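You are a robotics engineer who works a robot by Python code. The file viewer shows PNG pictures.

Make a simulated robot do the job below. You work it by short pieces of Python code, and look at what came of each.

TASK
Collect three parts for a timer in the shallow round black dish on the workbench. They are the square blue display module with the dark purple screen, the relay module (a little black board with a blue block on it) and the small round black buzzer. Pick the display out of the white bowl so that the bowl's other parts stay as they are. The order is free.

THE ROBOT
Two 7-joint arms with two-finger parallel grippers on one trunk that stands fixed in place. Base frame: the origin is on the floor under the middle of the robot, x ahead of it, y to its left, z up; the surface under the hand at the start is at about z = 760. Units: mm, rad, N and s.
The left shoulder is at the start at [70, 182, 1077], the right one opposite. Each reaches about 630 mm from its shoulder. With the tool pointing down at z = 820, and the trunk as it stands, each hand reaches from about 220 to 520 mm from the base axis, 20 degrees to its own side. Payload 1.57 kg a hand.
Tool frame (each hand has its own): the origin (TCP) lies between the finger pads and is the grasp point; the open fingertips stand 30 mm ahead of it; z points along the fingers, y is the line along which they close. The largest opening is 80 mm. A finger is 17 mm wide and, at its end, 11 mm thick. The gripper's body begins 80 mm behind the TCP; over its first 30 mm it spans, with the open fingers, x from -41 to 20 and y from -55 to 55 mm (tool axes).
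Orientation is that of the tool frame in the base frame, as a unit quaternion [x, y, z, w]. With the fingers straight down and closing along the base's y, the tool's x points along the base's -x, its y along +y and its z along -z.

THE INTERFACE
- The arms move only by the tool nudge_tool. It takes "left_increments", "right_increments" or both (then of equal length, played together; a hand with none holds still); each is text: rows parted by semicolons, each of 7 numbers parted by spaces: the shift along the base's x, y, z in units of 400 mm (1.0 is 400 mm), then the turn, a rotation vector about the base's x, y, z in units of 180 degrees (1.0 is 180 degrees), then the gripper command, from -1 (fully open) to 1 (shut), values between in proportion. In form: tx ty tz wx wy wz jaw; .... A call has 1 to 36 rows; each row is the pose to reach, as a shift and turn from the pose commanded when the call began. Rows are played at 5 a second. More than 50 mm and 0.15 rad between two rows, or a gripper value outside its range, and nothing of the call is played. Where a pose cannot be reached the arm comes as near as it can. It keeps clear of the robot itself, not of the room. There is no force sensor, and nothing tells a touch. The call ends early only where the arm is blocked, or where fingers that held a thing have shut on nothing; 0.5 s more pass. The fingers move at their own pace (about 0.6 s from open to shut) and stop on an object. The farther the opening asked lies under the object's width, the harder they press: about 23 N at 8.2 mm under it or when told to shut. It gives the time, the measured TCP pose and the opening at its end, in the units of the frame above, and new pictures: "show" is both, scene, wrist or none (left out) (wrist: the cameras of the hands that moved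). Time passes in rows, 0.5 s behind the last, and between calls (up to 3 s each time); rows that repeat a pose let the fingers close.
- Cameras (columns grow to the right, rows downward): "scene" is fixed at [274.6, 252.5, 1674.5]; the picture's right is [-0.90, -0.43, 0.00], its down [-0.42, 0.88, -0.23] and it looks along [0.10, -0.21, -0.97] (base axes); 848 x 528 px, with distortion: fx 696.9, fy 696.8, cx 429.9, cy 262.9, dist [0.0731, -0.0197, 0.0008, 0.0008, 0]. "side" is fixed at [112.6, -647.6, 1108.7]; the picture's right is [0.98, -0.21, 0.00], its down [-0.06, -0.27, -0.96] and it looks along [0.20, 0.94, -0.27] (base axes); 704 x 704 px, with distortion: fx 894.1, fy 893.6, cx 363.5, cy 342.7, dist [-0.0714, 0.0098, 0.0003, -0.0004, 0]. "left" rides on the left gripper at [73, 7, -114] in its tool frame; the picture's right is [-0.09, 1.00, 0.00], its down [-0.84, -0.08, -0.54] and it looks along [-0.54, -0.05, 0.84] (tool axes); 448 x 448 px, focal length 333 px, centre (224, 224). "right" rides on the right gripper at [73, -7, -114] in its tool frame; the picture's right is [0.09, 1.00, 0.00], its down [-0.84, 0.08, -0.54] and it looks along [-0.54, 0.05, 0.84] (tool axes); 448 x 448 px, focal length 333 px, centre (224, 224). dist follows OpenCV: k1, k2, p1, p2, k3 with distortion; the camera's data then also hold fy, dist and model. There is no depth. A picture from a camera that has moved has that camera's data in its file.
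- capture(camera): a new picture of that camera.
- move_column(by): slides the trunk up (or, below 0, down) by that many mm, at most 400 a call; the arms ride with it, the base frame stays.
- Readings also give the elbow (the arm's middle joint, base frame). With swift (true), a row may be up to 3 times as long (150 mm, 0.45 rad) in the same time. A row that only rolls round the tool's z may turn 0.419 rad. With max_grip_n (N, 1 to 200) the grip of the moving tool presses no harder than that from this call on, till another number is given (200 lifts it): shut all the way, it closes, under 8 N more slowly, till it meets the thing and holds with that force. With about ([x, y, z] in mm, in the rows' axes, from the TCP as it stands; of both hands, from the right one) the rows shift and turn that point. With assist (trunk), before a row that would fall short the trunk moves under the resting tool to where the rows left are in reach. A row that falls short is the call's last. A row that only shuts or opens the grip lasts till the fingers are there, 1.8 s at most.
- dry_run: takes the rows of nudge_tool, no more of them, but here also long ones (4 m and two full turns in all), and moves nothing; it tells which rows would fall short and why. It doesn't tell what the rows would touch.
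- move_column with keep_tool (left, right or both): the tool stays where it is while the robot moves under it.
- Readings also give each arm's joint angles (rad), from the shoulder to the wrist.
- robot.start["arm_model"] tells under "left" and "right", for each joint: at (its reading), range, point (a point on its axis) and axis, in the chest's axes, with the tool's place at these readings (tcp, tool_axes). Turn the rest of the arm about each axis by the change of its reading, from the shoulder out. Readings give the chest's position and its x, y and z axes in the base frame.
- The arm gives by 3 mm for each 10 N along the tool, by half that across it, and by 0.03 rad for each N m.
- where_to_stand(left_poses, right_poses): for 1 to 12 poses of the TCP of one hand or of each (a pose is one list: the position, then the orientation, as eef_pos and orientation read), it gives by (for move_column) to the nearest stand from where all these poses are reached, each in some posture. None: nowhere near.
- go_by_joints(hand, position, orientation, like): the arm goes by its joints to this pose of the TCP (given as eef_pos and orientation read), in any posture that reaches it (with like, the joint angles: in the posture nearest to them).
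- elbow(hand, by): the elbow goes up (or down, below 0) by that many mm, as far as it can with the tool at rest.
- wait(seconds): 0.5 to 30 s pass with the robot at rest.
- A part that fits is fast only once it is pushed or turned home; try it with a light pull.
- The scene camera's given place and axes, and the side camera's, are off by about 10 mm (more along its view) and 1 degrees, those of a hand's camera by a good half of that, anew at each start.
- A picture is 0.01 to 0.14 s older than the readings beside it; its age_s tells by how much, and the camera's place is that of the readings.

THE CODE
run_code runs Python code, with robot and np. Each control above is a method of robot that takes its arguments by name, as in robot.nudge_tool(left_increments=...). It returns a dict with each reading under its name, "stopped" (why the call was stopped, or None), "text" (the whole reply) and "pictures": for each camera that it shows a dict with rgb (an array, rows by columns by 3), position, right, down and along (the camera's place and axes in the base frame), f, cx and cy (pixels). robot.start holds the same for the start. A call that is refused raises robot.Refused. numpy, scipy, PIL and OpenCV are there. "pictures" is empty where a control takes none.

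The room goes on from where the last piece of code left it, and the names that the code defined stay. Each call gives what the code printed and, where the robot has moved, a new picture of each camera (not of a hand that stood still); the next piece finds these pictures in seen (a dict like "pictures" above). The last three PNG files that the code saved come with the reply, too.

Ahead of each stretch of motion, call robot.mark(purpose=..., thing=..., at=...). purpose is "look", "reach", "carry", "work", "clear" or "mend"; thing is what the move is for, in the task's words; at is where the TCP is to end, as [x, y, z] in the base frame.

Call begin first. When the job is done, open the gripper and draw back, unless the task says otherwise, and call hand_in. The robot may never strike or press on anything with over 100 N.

Request:
begin()

```text
The code runs in /workdir/runs/start0.
time: 0.0
left_eef_pos: [278.9, 175.0, 1075.1]
left_orientation: [-0.001, 1.0, -0.001, -0.001]
left_grip_width: 80.0
left_joint angles: [-0.309, 2.412, 0.934, 1.819, 2.461, -1.714, 0.853]
left_elbow: [135.4, 312.3, 1237.9]
right_eef_pos: [364.0, -109.6, 1091.1]
right_orientation: [0.0, 1.0, 0.0, 0.0]
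right_grip_width: 79.7
right_joint angles: [2.225, 0.368, -1.564, 1.175, -1.068, 2.011, -2.218]
right_elbow: [236.2, -242.4, 1204.8]
trunk travel left (down, up): [-714.0, 226.0]
chest position: [1.4, 1.3, 1076.5]
chest axes: [[1.0, 0.0, -0.0023], [0.0, 1.0, -0.0005], [0.0023, 0.0005, 1.0]]
at 0 s; pictures: scene, right, left, side
```

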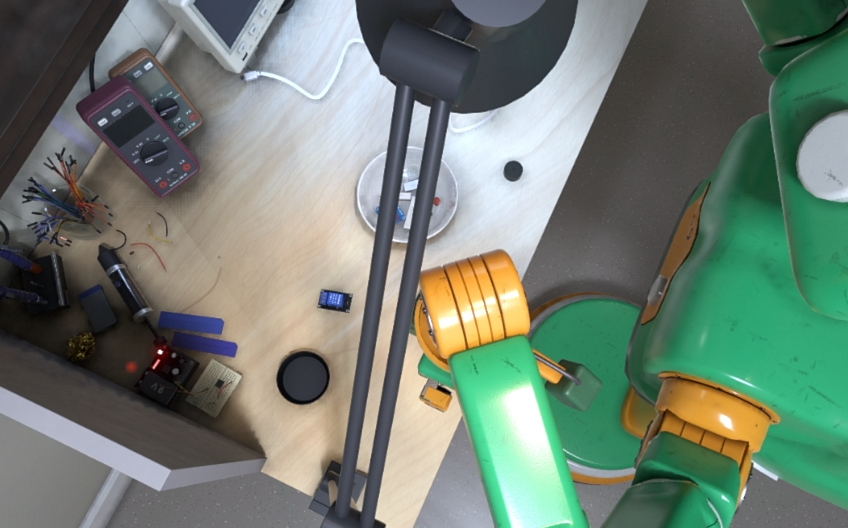

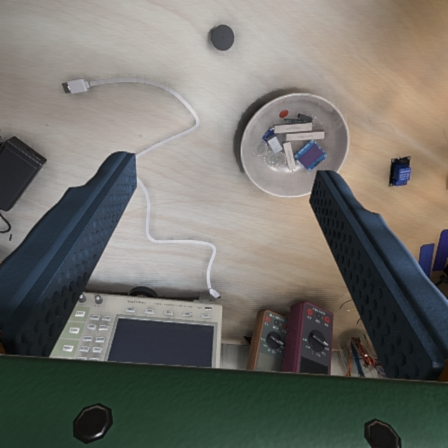

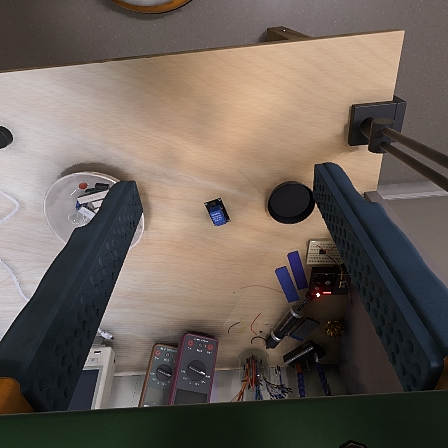

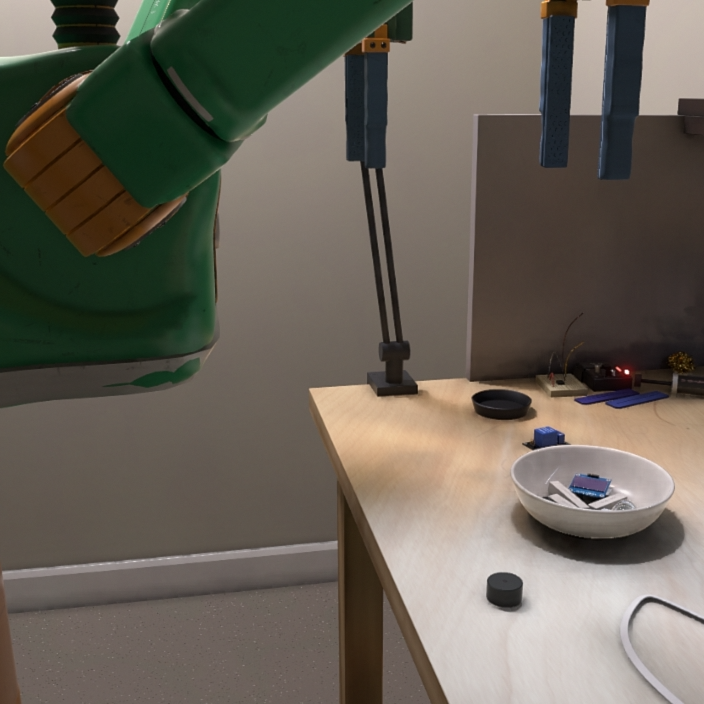

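```python
import cv2, json
from PIL import Image
S=robot.start
print(S.keys())
for k,p in S['pictures'].items():
    print(k,{a:(b if a!='rgb' else b.shape) for a,b in p.items()})
print(json.dumps(S['arm_model'],default=lambda o:np.array(o).tolist()))
def crop(p,x0,y0,x1,y1,s,name):
    im=Image.fromarray(np.asarray(p['rgb']).astype(np.uint8)).crop((x0,y0,x1,y1))
    im=im.resize((int((x1-x0)*s),int((y1-y0)*s)),Image.BICUBIC); im.save(name)
P0=S['pictures']
crop(P0['right'],230,80,360,210,7,'a.png')
crop(P0['side'],460,370,704,630,4,'b.png')
crop(P0['scene'],260,130,540,420,3.5,'c.png')
```

```text
dict_keys(['stopped', 'text', 'time', 'left_eef_pos', 'left_orientation', 'left_grip_width', 'left_joint angles', 'left_elbow', 'right_eef_pos', 'right_orientation', 'right_grip_width', 'right_joint angles', 'right_elbow', 'trunk travel left (down, up)', 'chest position', 'chest axes', 'pictures', 'arm_model'])
scene {'position': array([ 274.6,  252.5, 1674.5]), 'right': array([-0.9017, -0.4323,  0.    ]), 'down': array([-0.4203,  0.8766, -0.2342]), 'along': array([ 0.1013, -0.2112, -0.9722]), 'f': 696.9, 'cx': 429.9, 'cy': 262.9, 'fy': 696.8, 'dist': array([ 0.0731, -0.0197,  0.0008,  0.0008,  0.    ]), 'model': 'radial', 'age_s': 0.045, 'rgb': (528, 848, 3)}
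right {'position': array([ 290.4, -114.9, 1204.5]), 'right': array([-0.0903,  0.9959,  0.001 ]), 'down': array([0.8381, 0.0754, 0.5403]), 'along': array([ 0.538 ,  0.0497, -0.8415]), 'f': 332.9, 'cx': 224.0, 'cy': 224.0, 'age_s': 0.038, 'rgb': (448, 448, 3)}
left {'position': array([ 205.7,  182.4, 1189.3]), 'right': array([ 0.0894,  0.996 , -0.001 ]), 'down': array([ 0.8376, -0.0746,  0.5411]), 'along': array([ 0.5389, -0.0493, -0.8409]), 'f': 332.9, 'cx': 224.0, 'cy': 224.0, 'age_s': 0.032, 'rgb': (448, 448, 3)}
side {'position': array([ 112.6, -647.6, 1108.7]), 'right': array([ 0.9782, -0.2075,  0.    ]), 'down': array([-0.0567, -0.2673, -0.9619]), 'along': array([ 0.1996,  0.941 , -0.2733]), 'f': 894.1, 'cx': 363.5, 'cy': 342.7, 'fy': 893.6, 'dist': array([-0.0714,  0.0098,  0.0003, -0.0004,  0.    ]), 'model': 'radial', 'age_s': 0.053, 'rgb': (704, 704, 3)}
{"left": {"at": [-0.3084, 2.41222, 0.93305, 1.81916, 2.46039, -1.71426, 0.85347], "range": [[-1.15192, 2.96706], [-0.40143, 2.56563], [-2.56563, 2.56563], [0.03491, 2.51327], [-2.86234, 2.86234], [-2.00713, 2.00713], [-3.00197, 3.00197]], "point": [[67.6, 129.3, 0.0], [67.5, 181.5, 0.0], [82.3, 225.2, 46.6], [132.9, 313.6, 162.8], [183.8, 276.7, 189.5], [273.2, 174.7, 209.5], [273.4, 174.7, 154.5]], "axis": [[0.0, -1.0, -0.0005], [0.9535, 0.0001, -0.3013], [-0.2246, -0.6661, -0.7112], [0.6466, 0.4441, -0.6202], [-0.6514, 0.7445, -0.146], [-0.7522, -0.6589, -0.0035], [-0.0046, 0.0, 1.0]], "slides": [false, false, false, false, false, false, false], "tcp": [274.1, 174.7, -0.5], "tool_axes": [[-1.0, -0.002, -0.0046], [-0.002, 1.0, 0.0], [0.0046, 0.0, -1.0]]}, "right": {"at": [2.2246, 0.36774, -1.56347, 1.17478, -1.06762, 2.0101, -2.21762], "range": [[-1.15192, 2.96706], [-0.40143, 2.56563], [-2.56563, 2.56563], [0.03491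, 2.51327], [-2.86234, 2.86234], [-2.00713, 2.00713], [-3.00197, 3.00197]], "point": [[67.6, -130.3, -0.1], [67.6, -182.5, -0.1], [116.0, -206.1, 37.2], [235.3, -240.2, 129.2], [283.3, -209.2, 166.6], [357.8, -110.2, 225.2], [358.0, -110.1, 170.2]], "axis": [[0.0, -1.0, -0.0005], [0.61, 0.0004, -0.7924], [0.7394, -0.3598, 0.569], [-0.6121, -0.0072, 0.7908], [0.544, 0.7219, 0.4277], [-0.798, 0.6027, -0.0023], [0.0034, 0.0007, -1.0]], "slides": [false, false, false, false, false, false, false], "tcp": [358.6, -110.0, 15.2], "tool_axes": [[-1.0, 0.0, -0.0034], [0.0, 1.0, 0.0007], [0.0034, 0.0007, -1.0]]}}
at 0 s; pictures: a.png, b.png, c.png
```

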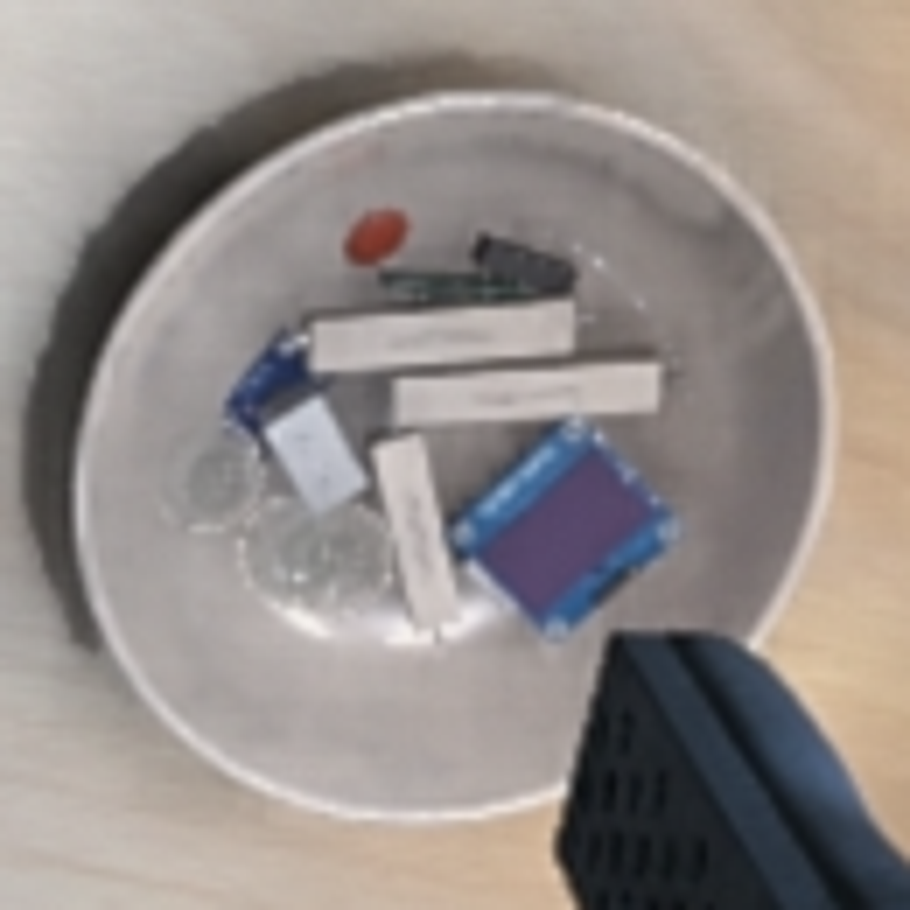

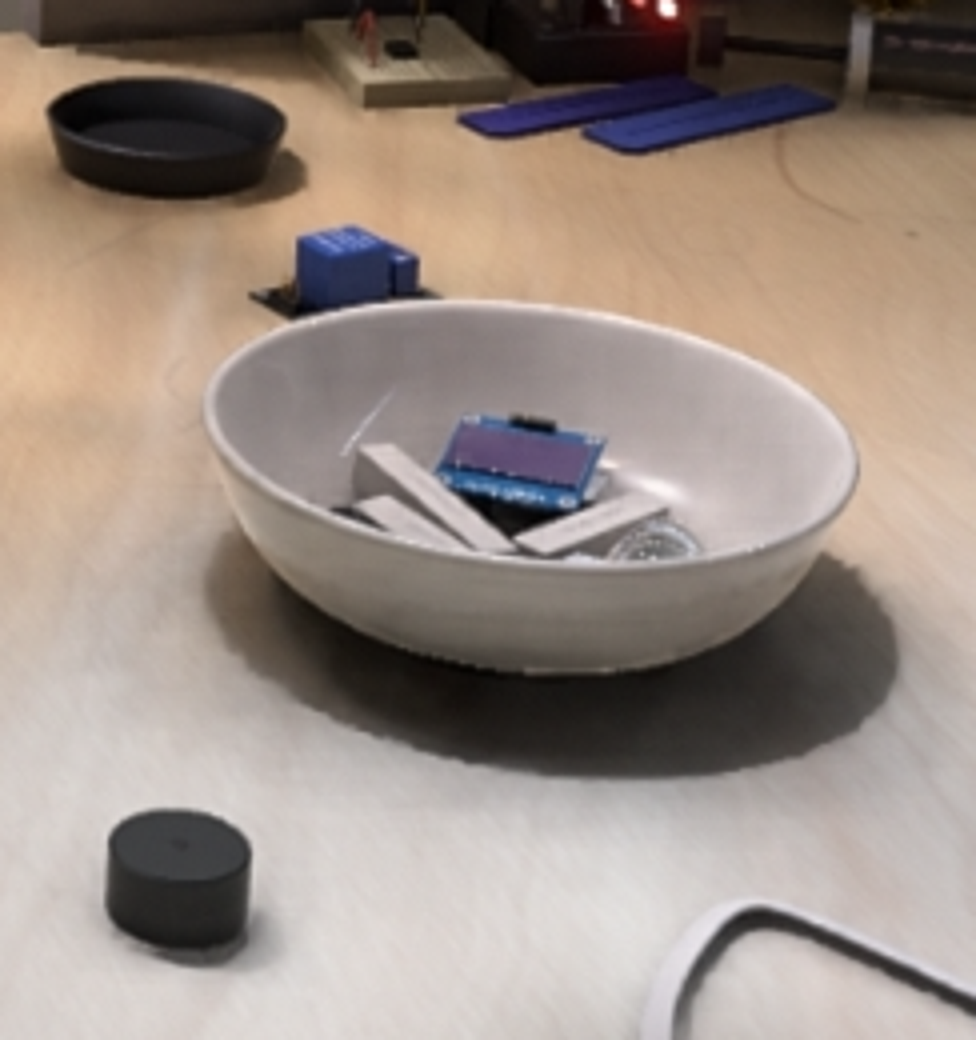

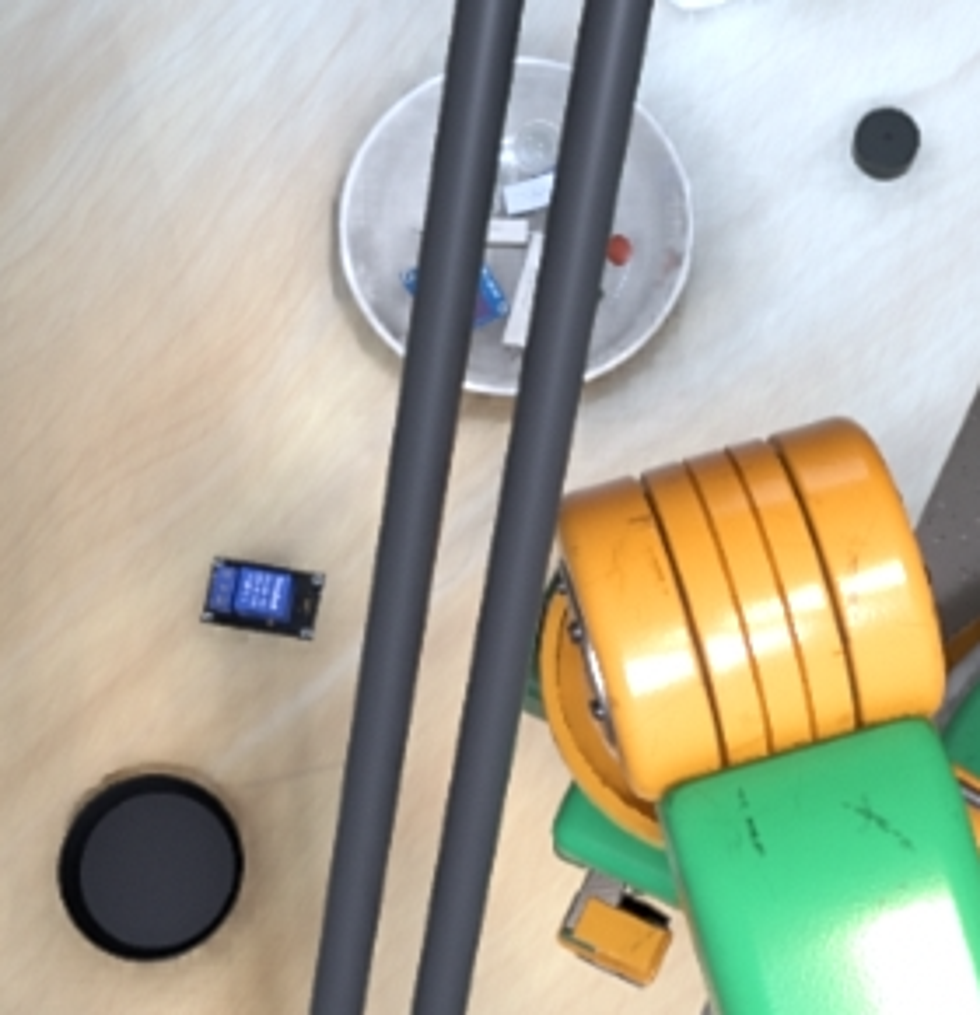

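```python
from scipy.spatial.transform import Rotation as Rot
from scipy.optimize import least_squares
def camR(p):
    R=np.array([p['right'],p['down'],p['along']],float).T
    u,_,vt=np.linalg.svd(R); return u@vt
def Kof(p): return np.array([[p['f'],0,p['cx']],[0,p.get('fy',p['f']),p['cy']],[0,0,1.]])
def ray(p,uv):
    d=np.array(p.get('dist',np.zeros(5)),float)
    n=cv2.undistortPoints(np.array([[uv]],float),Kof(p),d)[0,0]
    v=camR(p)@np.array([n[0],n[1],1]); return np.array(p['position'],float),v/np.linalg.norm(v)
def proj(p,X):
    X=np.atleast_2d(np.array(X,float)); Xc=(X-p['position'])@camR(p)
    d=np.array(p.get('dist',np.zeros(5)),float)
    return cv2.projectPoints(Xc,np.zeros(3),np.zeros(3),Kof(p),d)[0][:,0]
def onz(p,uv,z):
    o,v=ray(p,uv); return o+v*(z-o[2])/v[2]
def tri(obs):
    A=np.zeros((3,3));b=np.zeros(3)
    for p,uv in obs:
        o,v=ray(p,uv);M=np.eye(3)-np.outer(v,v);A+=M;b+=M@o
    X=np.linalg.solve(A,b)
    return X,[np.round(proj(p,X)[0]-uv,1) for p,uv in obs]
np.set_printoptions(precision=2,suppress=True,linewidth=150)
sc,sd,L0,R0=P0['scene'],P0['side'],P0['left'],P0['right']
print('buzzer top',tri([(sc,(260+887/3.5,130+138/3.5)),(sd,(460+180/4,370+845/4)),(R0,(222,37))]))
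print('relay top',tri([(sc,(260+262/3.5,130+595/3.5)),(sd,(460+342/4,370+240/4)),(R0,(403,174)),(L0,(218,215))]))
print('dish',tri([(sc,(260+151/3.5,130+867/3.5)),(sd,(460+167/4,370+116/4)),(L0,(291,203))]))
print('disp',tri([(sd,(460+520/4,370+460/4)),(R0,(230+566/7,80+528/7))]))
print('lamp base',tri([(sd,(394,350)),(L0,(377,134)),(sc,(345,515))]))
crop(L0,190,170,330,240,7,'a.png')
crop(L0,0,110,160,260,6,'b.png')
crop(R0,370,140,448,210,10,'c.png')
```

```text
buzzer top (array([ 322.41, -114.8 ,  770.03]), [array([ 0.5, -1.1]), array([-9.3,  0.8]), array([-0.8,  6.2])])
relay top (array([463.24, 152.46, 770.34]), [array([-1.2, -3.1]), array([-9.7,  1.9]), array([-2.4,  0.9]), array([1.7, 3.1])])
dish (array([455.54, 259.13, 766.3 ]), [array([-2.3, -4. ]), array([-8.8,  3. ]), array([0.9, 3.7])])
disp (array([451.48,  16.52, 772.68]), [array([-7.1,  0.9]), array([-2.4,  4.1])])
lamp base (array([344.84, 364.77, 800.9 ]), [array([-16.4,   2.8]), array([11.9, -0.9]), array([ -9.5, -21.1])])
at 0 s; pictures: a.png, b.png, c.png
```

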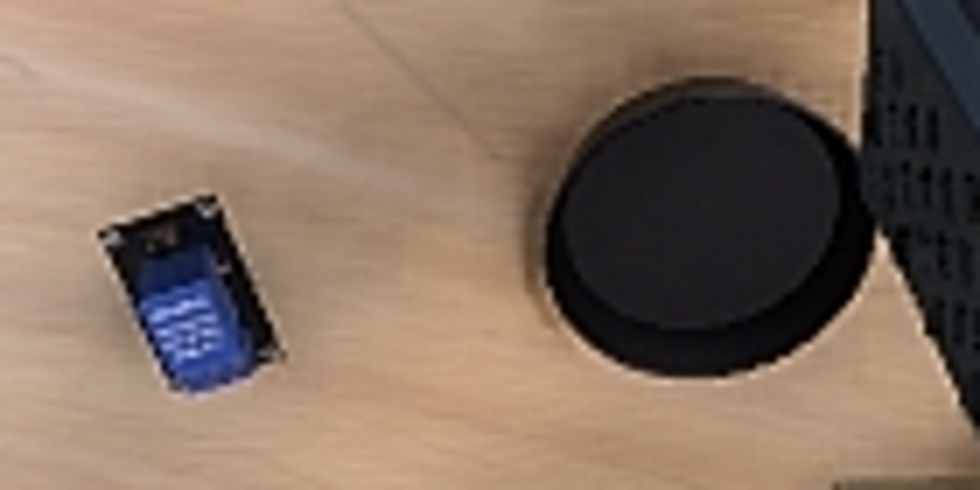

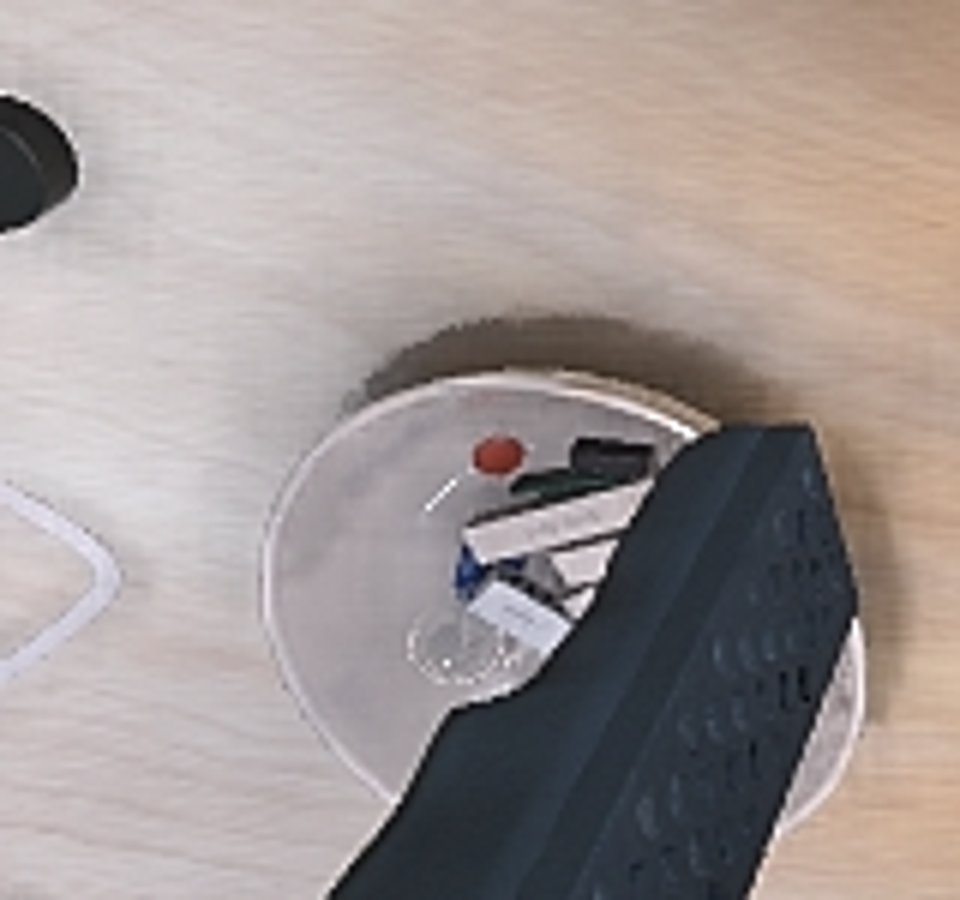

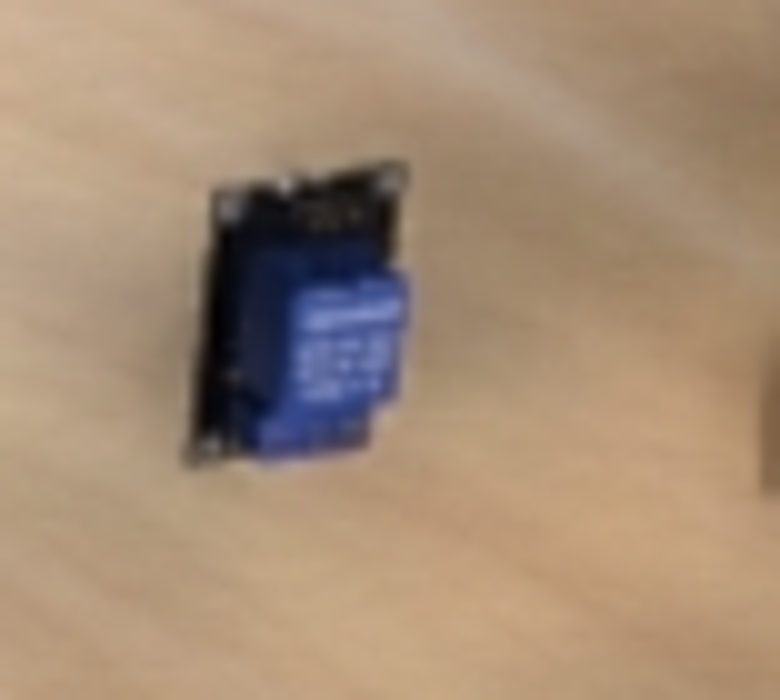

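```python
crop(L0,0,0,448,448,3,'a.png')
crop(R0,0,0,448,448,3,'b.png')
crop(sc,0,0,848,528,2,'c.png')
```

```text
at 0 s; pictures: a.png, b.png, c.png
```

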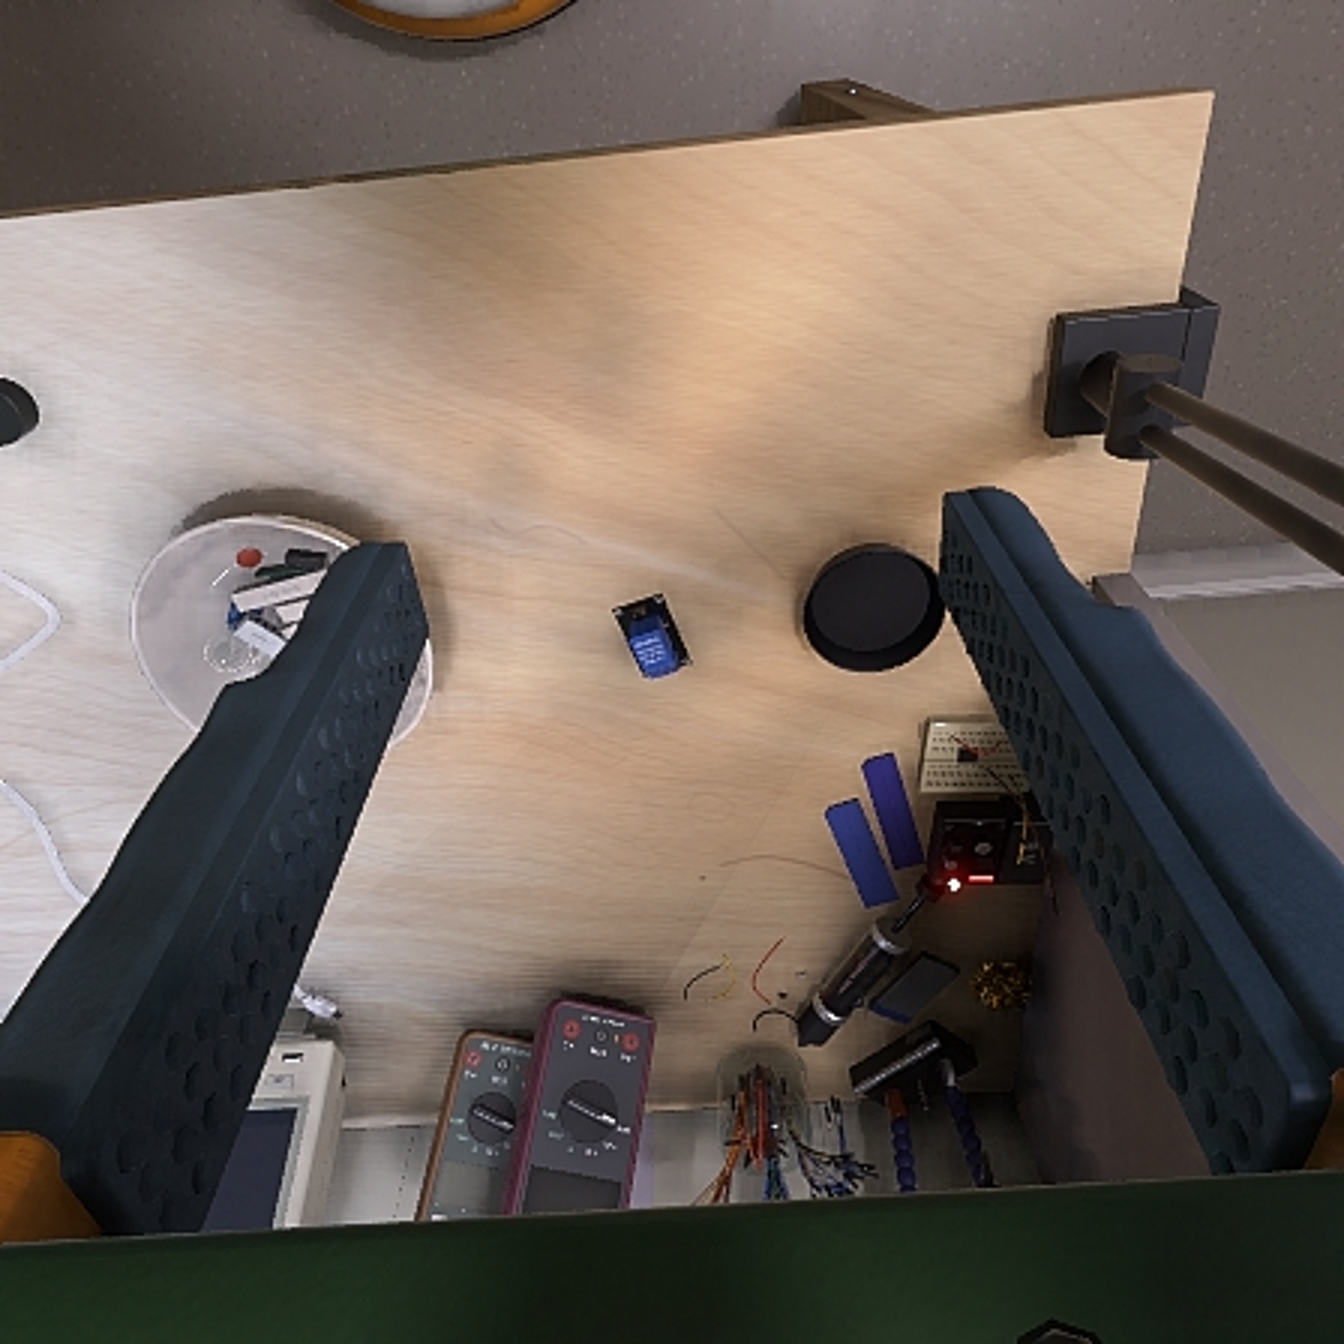

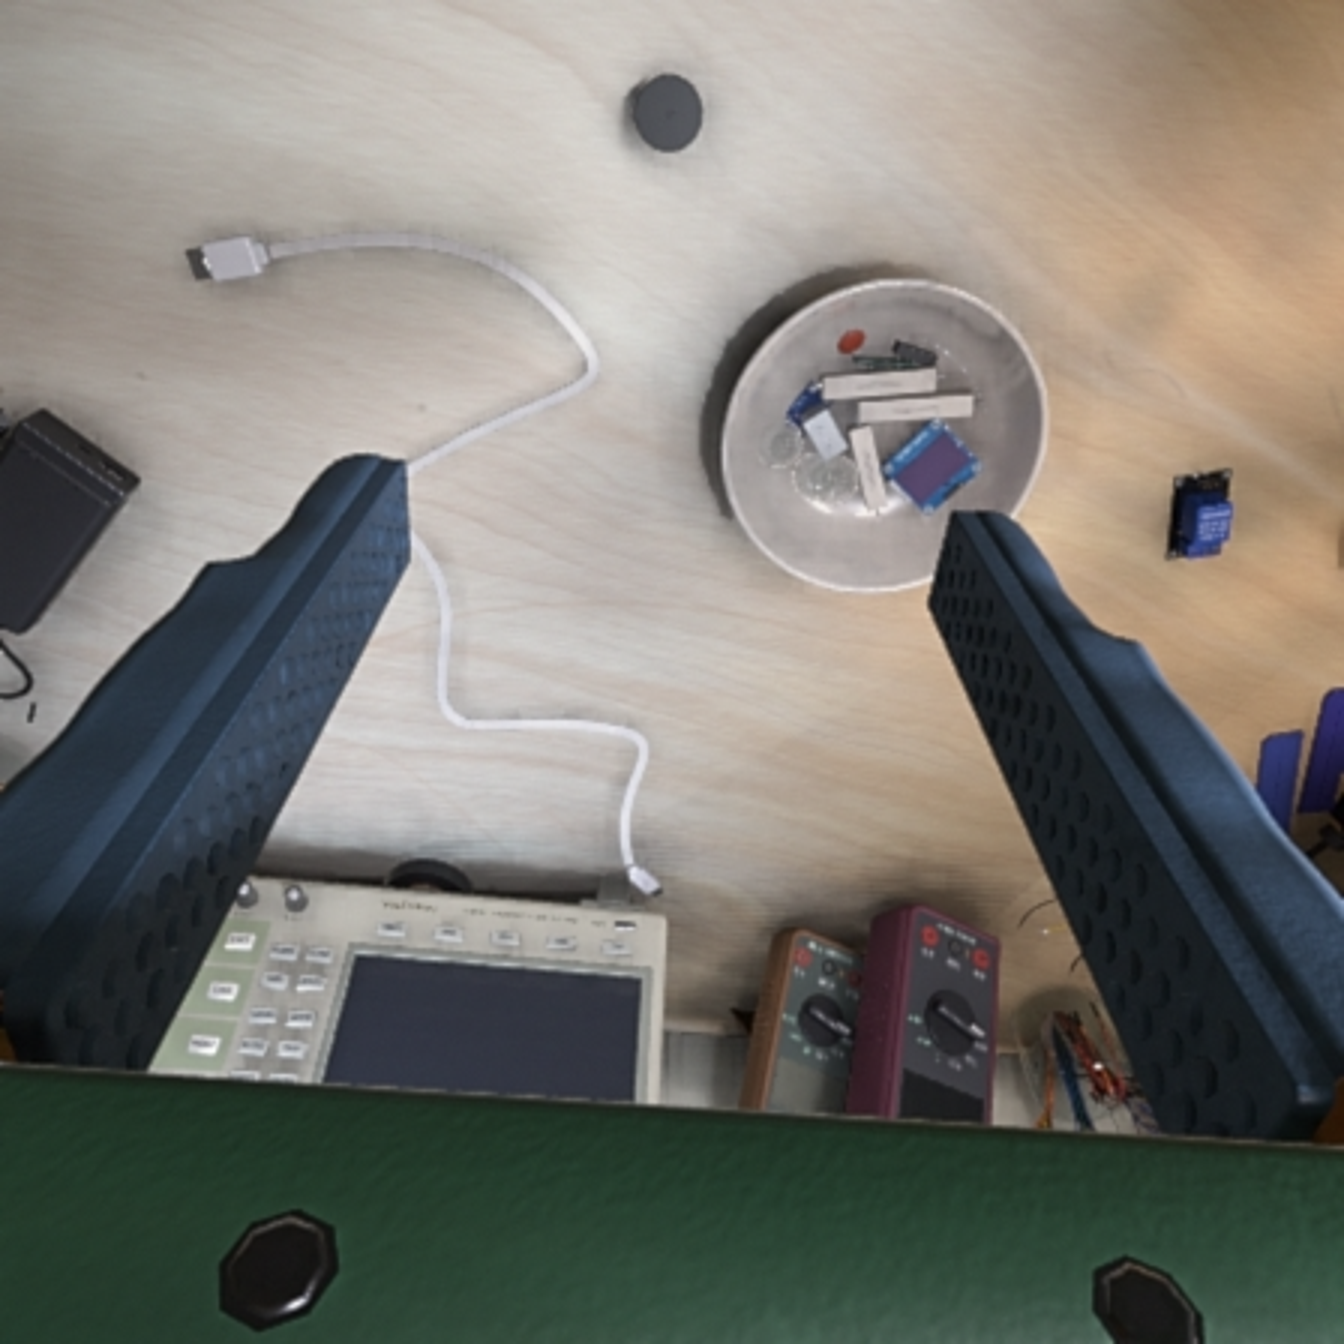

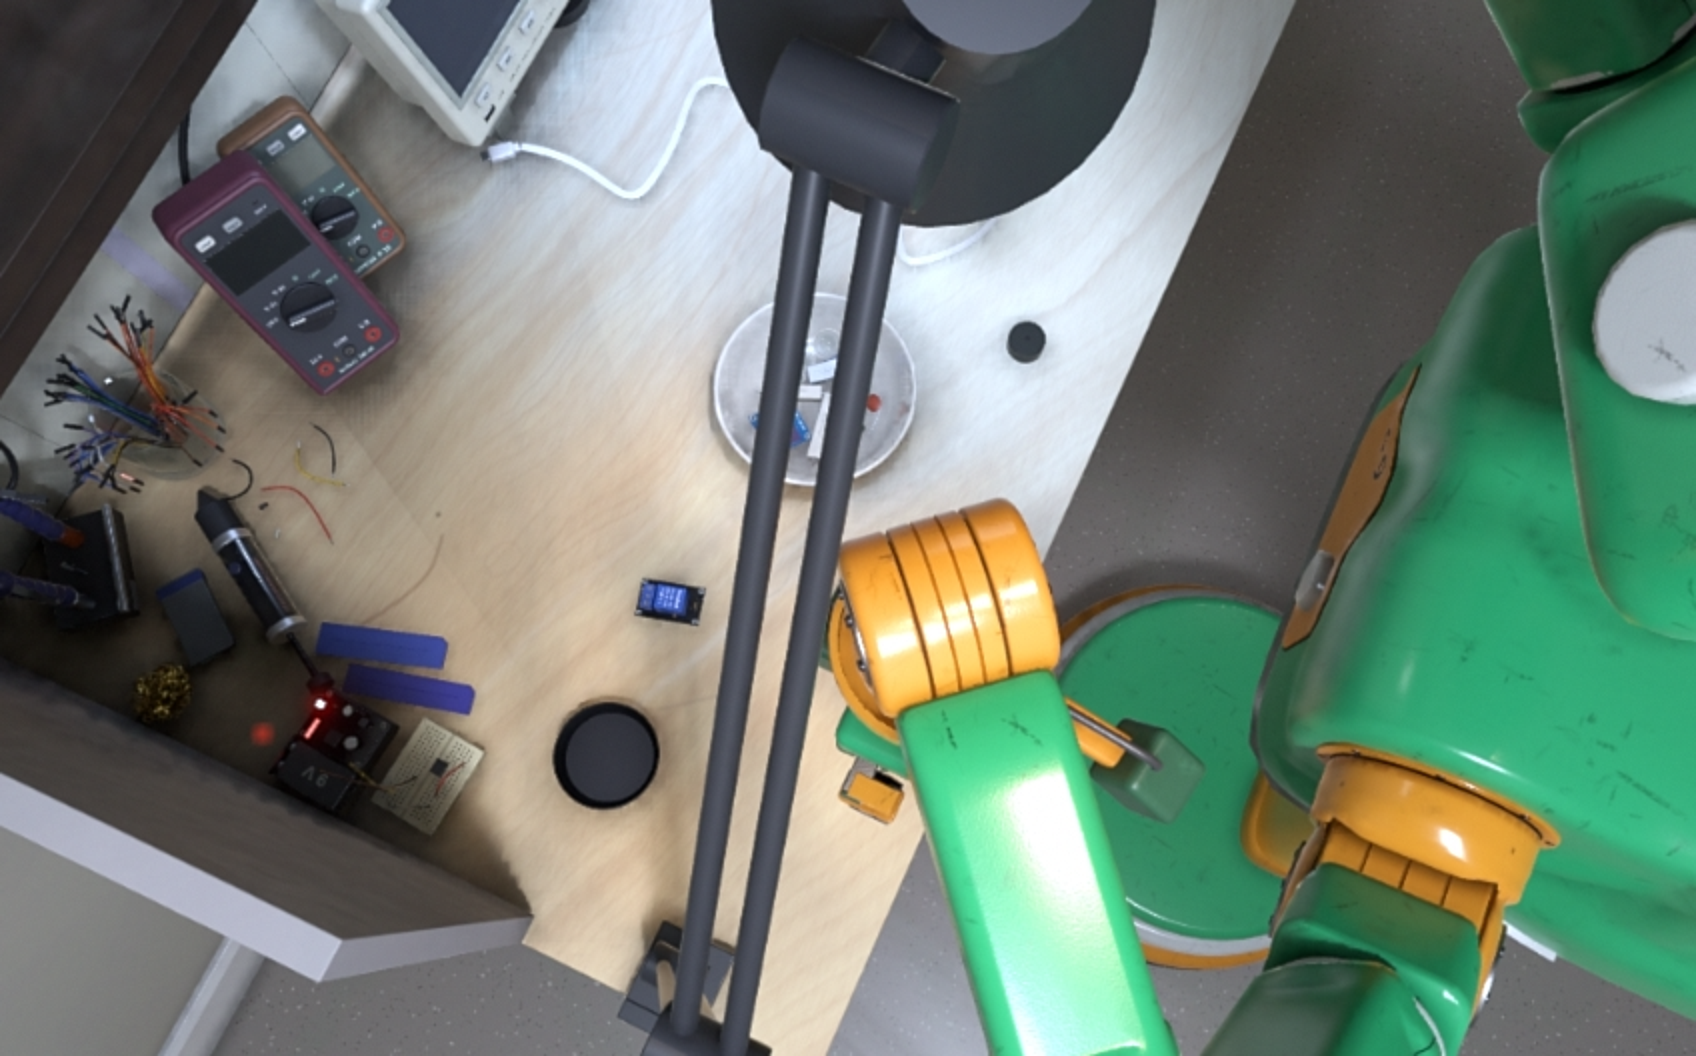

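```python
from PIL import ImageDraw
def tiles(items,name,r=14,s=10,cols=4):
    # items: (pic,(u,v),label)
    W=2*r*s; n=len(items); rows=(n+cols-1)//cols
    out=Image.new('RGB',(cols*W,rows*W))
    for i,(p,(u,v),lab) in enumerate(items):
        a=np.asarray(p['rgb']).astype(np.uint8)
        M=np.array([[1/s,0,u-r-0.5+0.5/s],[0,1/s,v-r-0.5+0.5/s]])
        t=cv2.warpAffine(a,M,(W,W),flags=cv2.INTER_CUBIC|cv2.WARP_INVERSE_MAP)
        t=(255*(t/255.)**0.75).astype(np.uint8)
        im=Image.fromarray(t);d=ImageDraw.Draw(im);c=W/2
        for dx,dy in((1,0),(-1,0),(0,1),(0,-1)): d.line([c+dx*4,c+dy*4,c+dx*14,c+dy*14],fill=(0,255,0))
        d.text((3,3),f'{lab} {u:.1f},{v:.1f}',fill=(255,255,0)); d.rectangle([0,0,W-1,W-1],outline=(255,255,255))
        out.paste(im,((i%cols)*W,(i//cols)*W))
    out.save(name)
def Tl(r,h): return np.array(r[h+'_eef_pos'],float),Rot.from_quat(r[h+'_orientation']).as_matrix()
for h,p in(('left',L0),('right',R0)):
    t,R=Tl(S,h)
    pts=np.array([[8.5,-40,30],[-8.5,-40,30],[8.5,40,30],[-8.5,40,30]])
    print(h,proj(p,t+pts@R.T)*3, proj(sd,t+pts@R.T))
cams={'sc':sc,'sd':sd,'L0':L0,'R0':R0}
F={
'buz':{'sc':(513.4,169.4),'sd':(505,581.2),'R0':(223.6,37.7)},
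'cap':{'sc':(437,201.3),'L0':(83,185.8),'R0':(283.8,113.8)},
'mmA':{'sc':(186.5,167),'L0':(190.4,343.2),'R0':(310,312.3)},
'mmB':{'sc':(163,184.6),'L0':(210.4,347.5),'R0':(327,320)},
'mmC':{'sc':(192,117.3),'L0':(157.6,352.8),'R0':(267.6,318.8)},
'rh1':{'sc':(351,295.8),'L0':(206,204.2),'R0':(393,160.7)},
'rh2':{'sc':(347.7,310.6),'L0':(219.6,199.8),'R0':(409,157.8)},
'rh3':{'sc':(319.8,306),'L0':(228.4,220.5)},
'rh4':{'sc':(323,291),'R0':(390.8,184.5)},
'led':{'sc':(160,352),'L0':(318,294.8),'sd':(626.8,372)},
'spot':{'sc':(219.3,257),'L0':(234.3,292.5),'sd':(688,428.5)},
'corner':{'L0':(404.5,31),'sd':(309,388.5)},
'bb':{'sc':(212.5,358.5),'L0':(307,264),'sd':(588.5,388.5)},
'cable':{'sc':(453.5,130.5),'L0':(18.5,206),'R0':(198,123.5)},
'res':{'sc':(404,228.5),'R0':(324.2,138.8),'sd':(558,481)},
}
it=[(cams[c],uv,f+' '+c) for f in F for c,uv in F[f].items()]
tiles(it[:20],'a.png',cols=5);tiles(it[20:],'b.png',cols=5)
tiles([(L0,(134.7,181),'f'),(L0,(142.7,210.7),'f'),(L0,(315,164),'f'),(L0,(313.3,196.7),'f'),(R0,(135.5,153.5),'f'),(R0,(137,186.5),'f'),(R0,(317.3,170.3),'f'),(R0,(309.5,202),'f'),(sd,(356,161),'lf'),(sd,(375,167),'lf'),(sd,(553,166),'rf'),(sd,(615,178),'rf')],'c.png',r=20,s=8)
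```

```text
left [[411.29 544.47]
 [434.84 636.2 ]
 [919.67 501.24]
 [915.25 597.58]] [[354.41 164.5 ]
 [373.24 164.22]
 [337.85 158.17]
 [355.1  157.93]]
right [[408.74 506.37]
 [414.1  602.89]
 [919.15 548.69]
 [896.45 640.6 ]] [[588.26 173.54]
 [614.21 173.21]
 [536.25 162.95]
 [559.41 162.7 ]]
at 0 s; pictures: a.png, b.png, c.png
```

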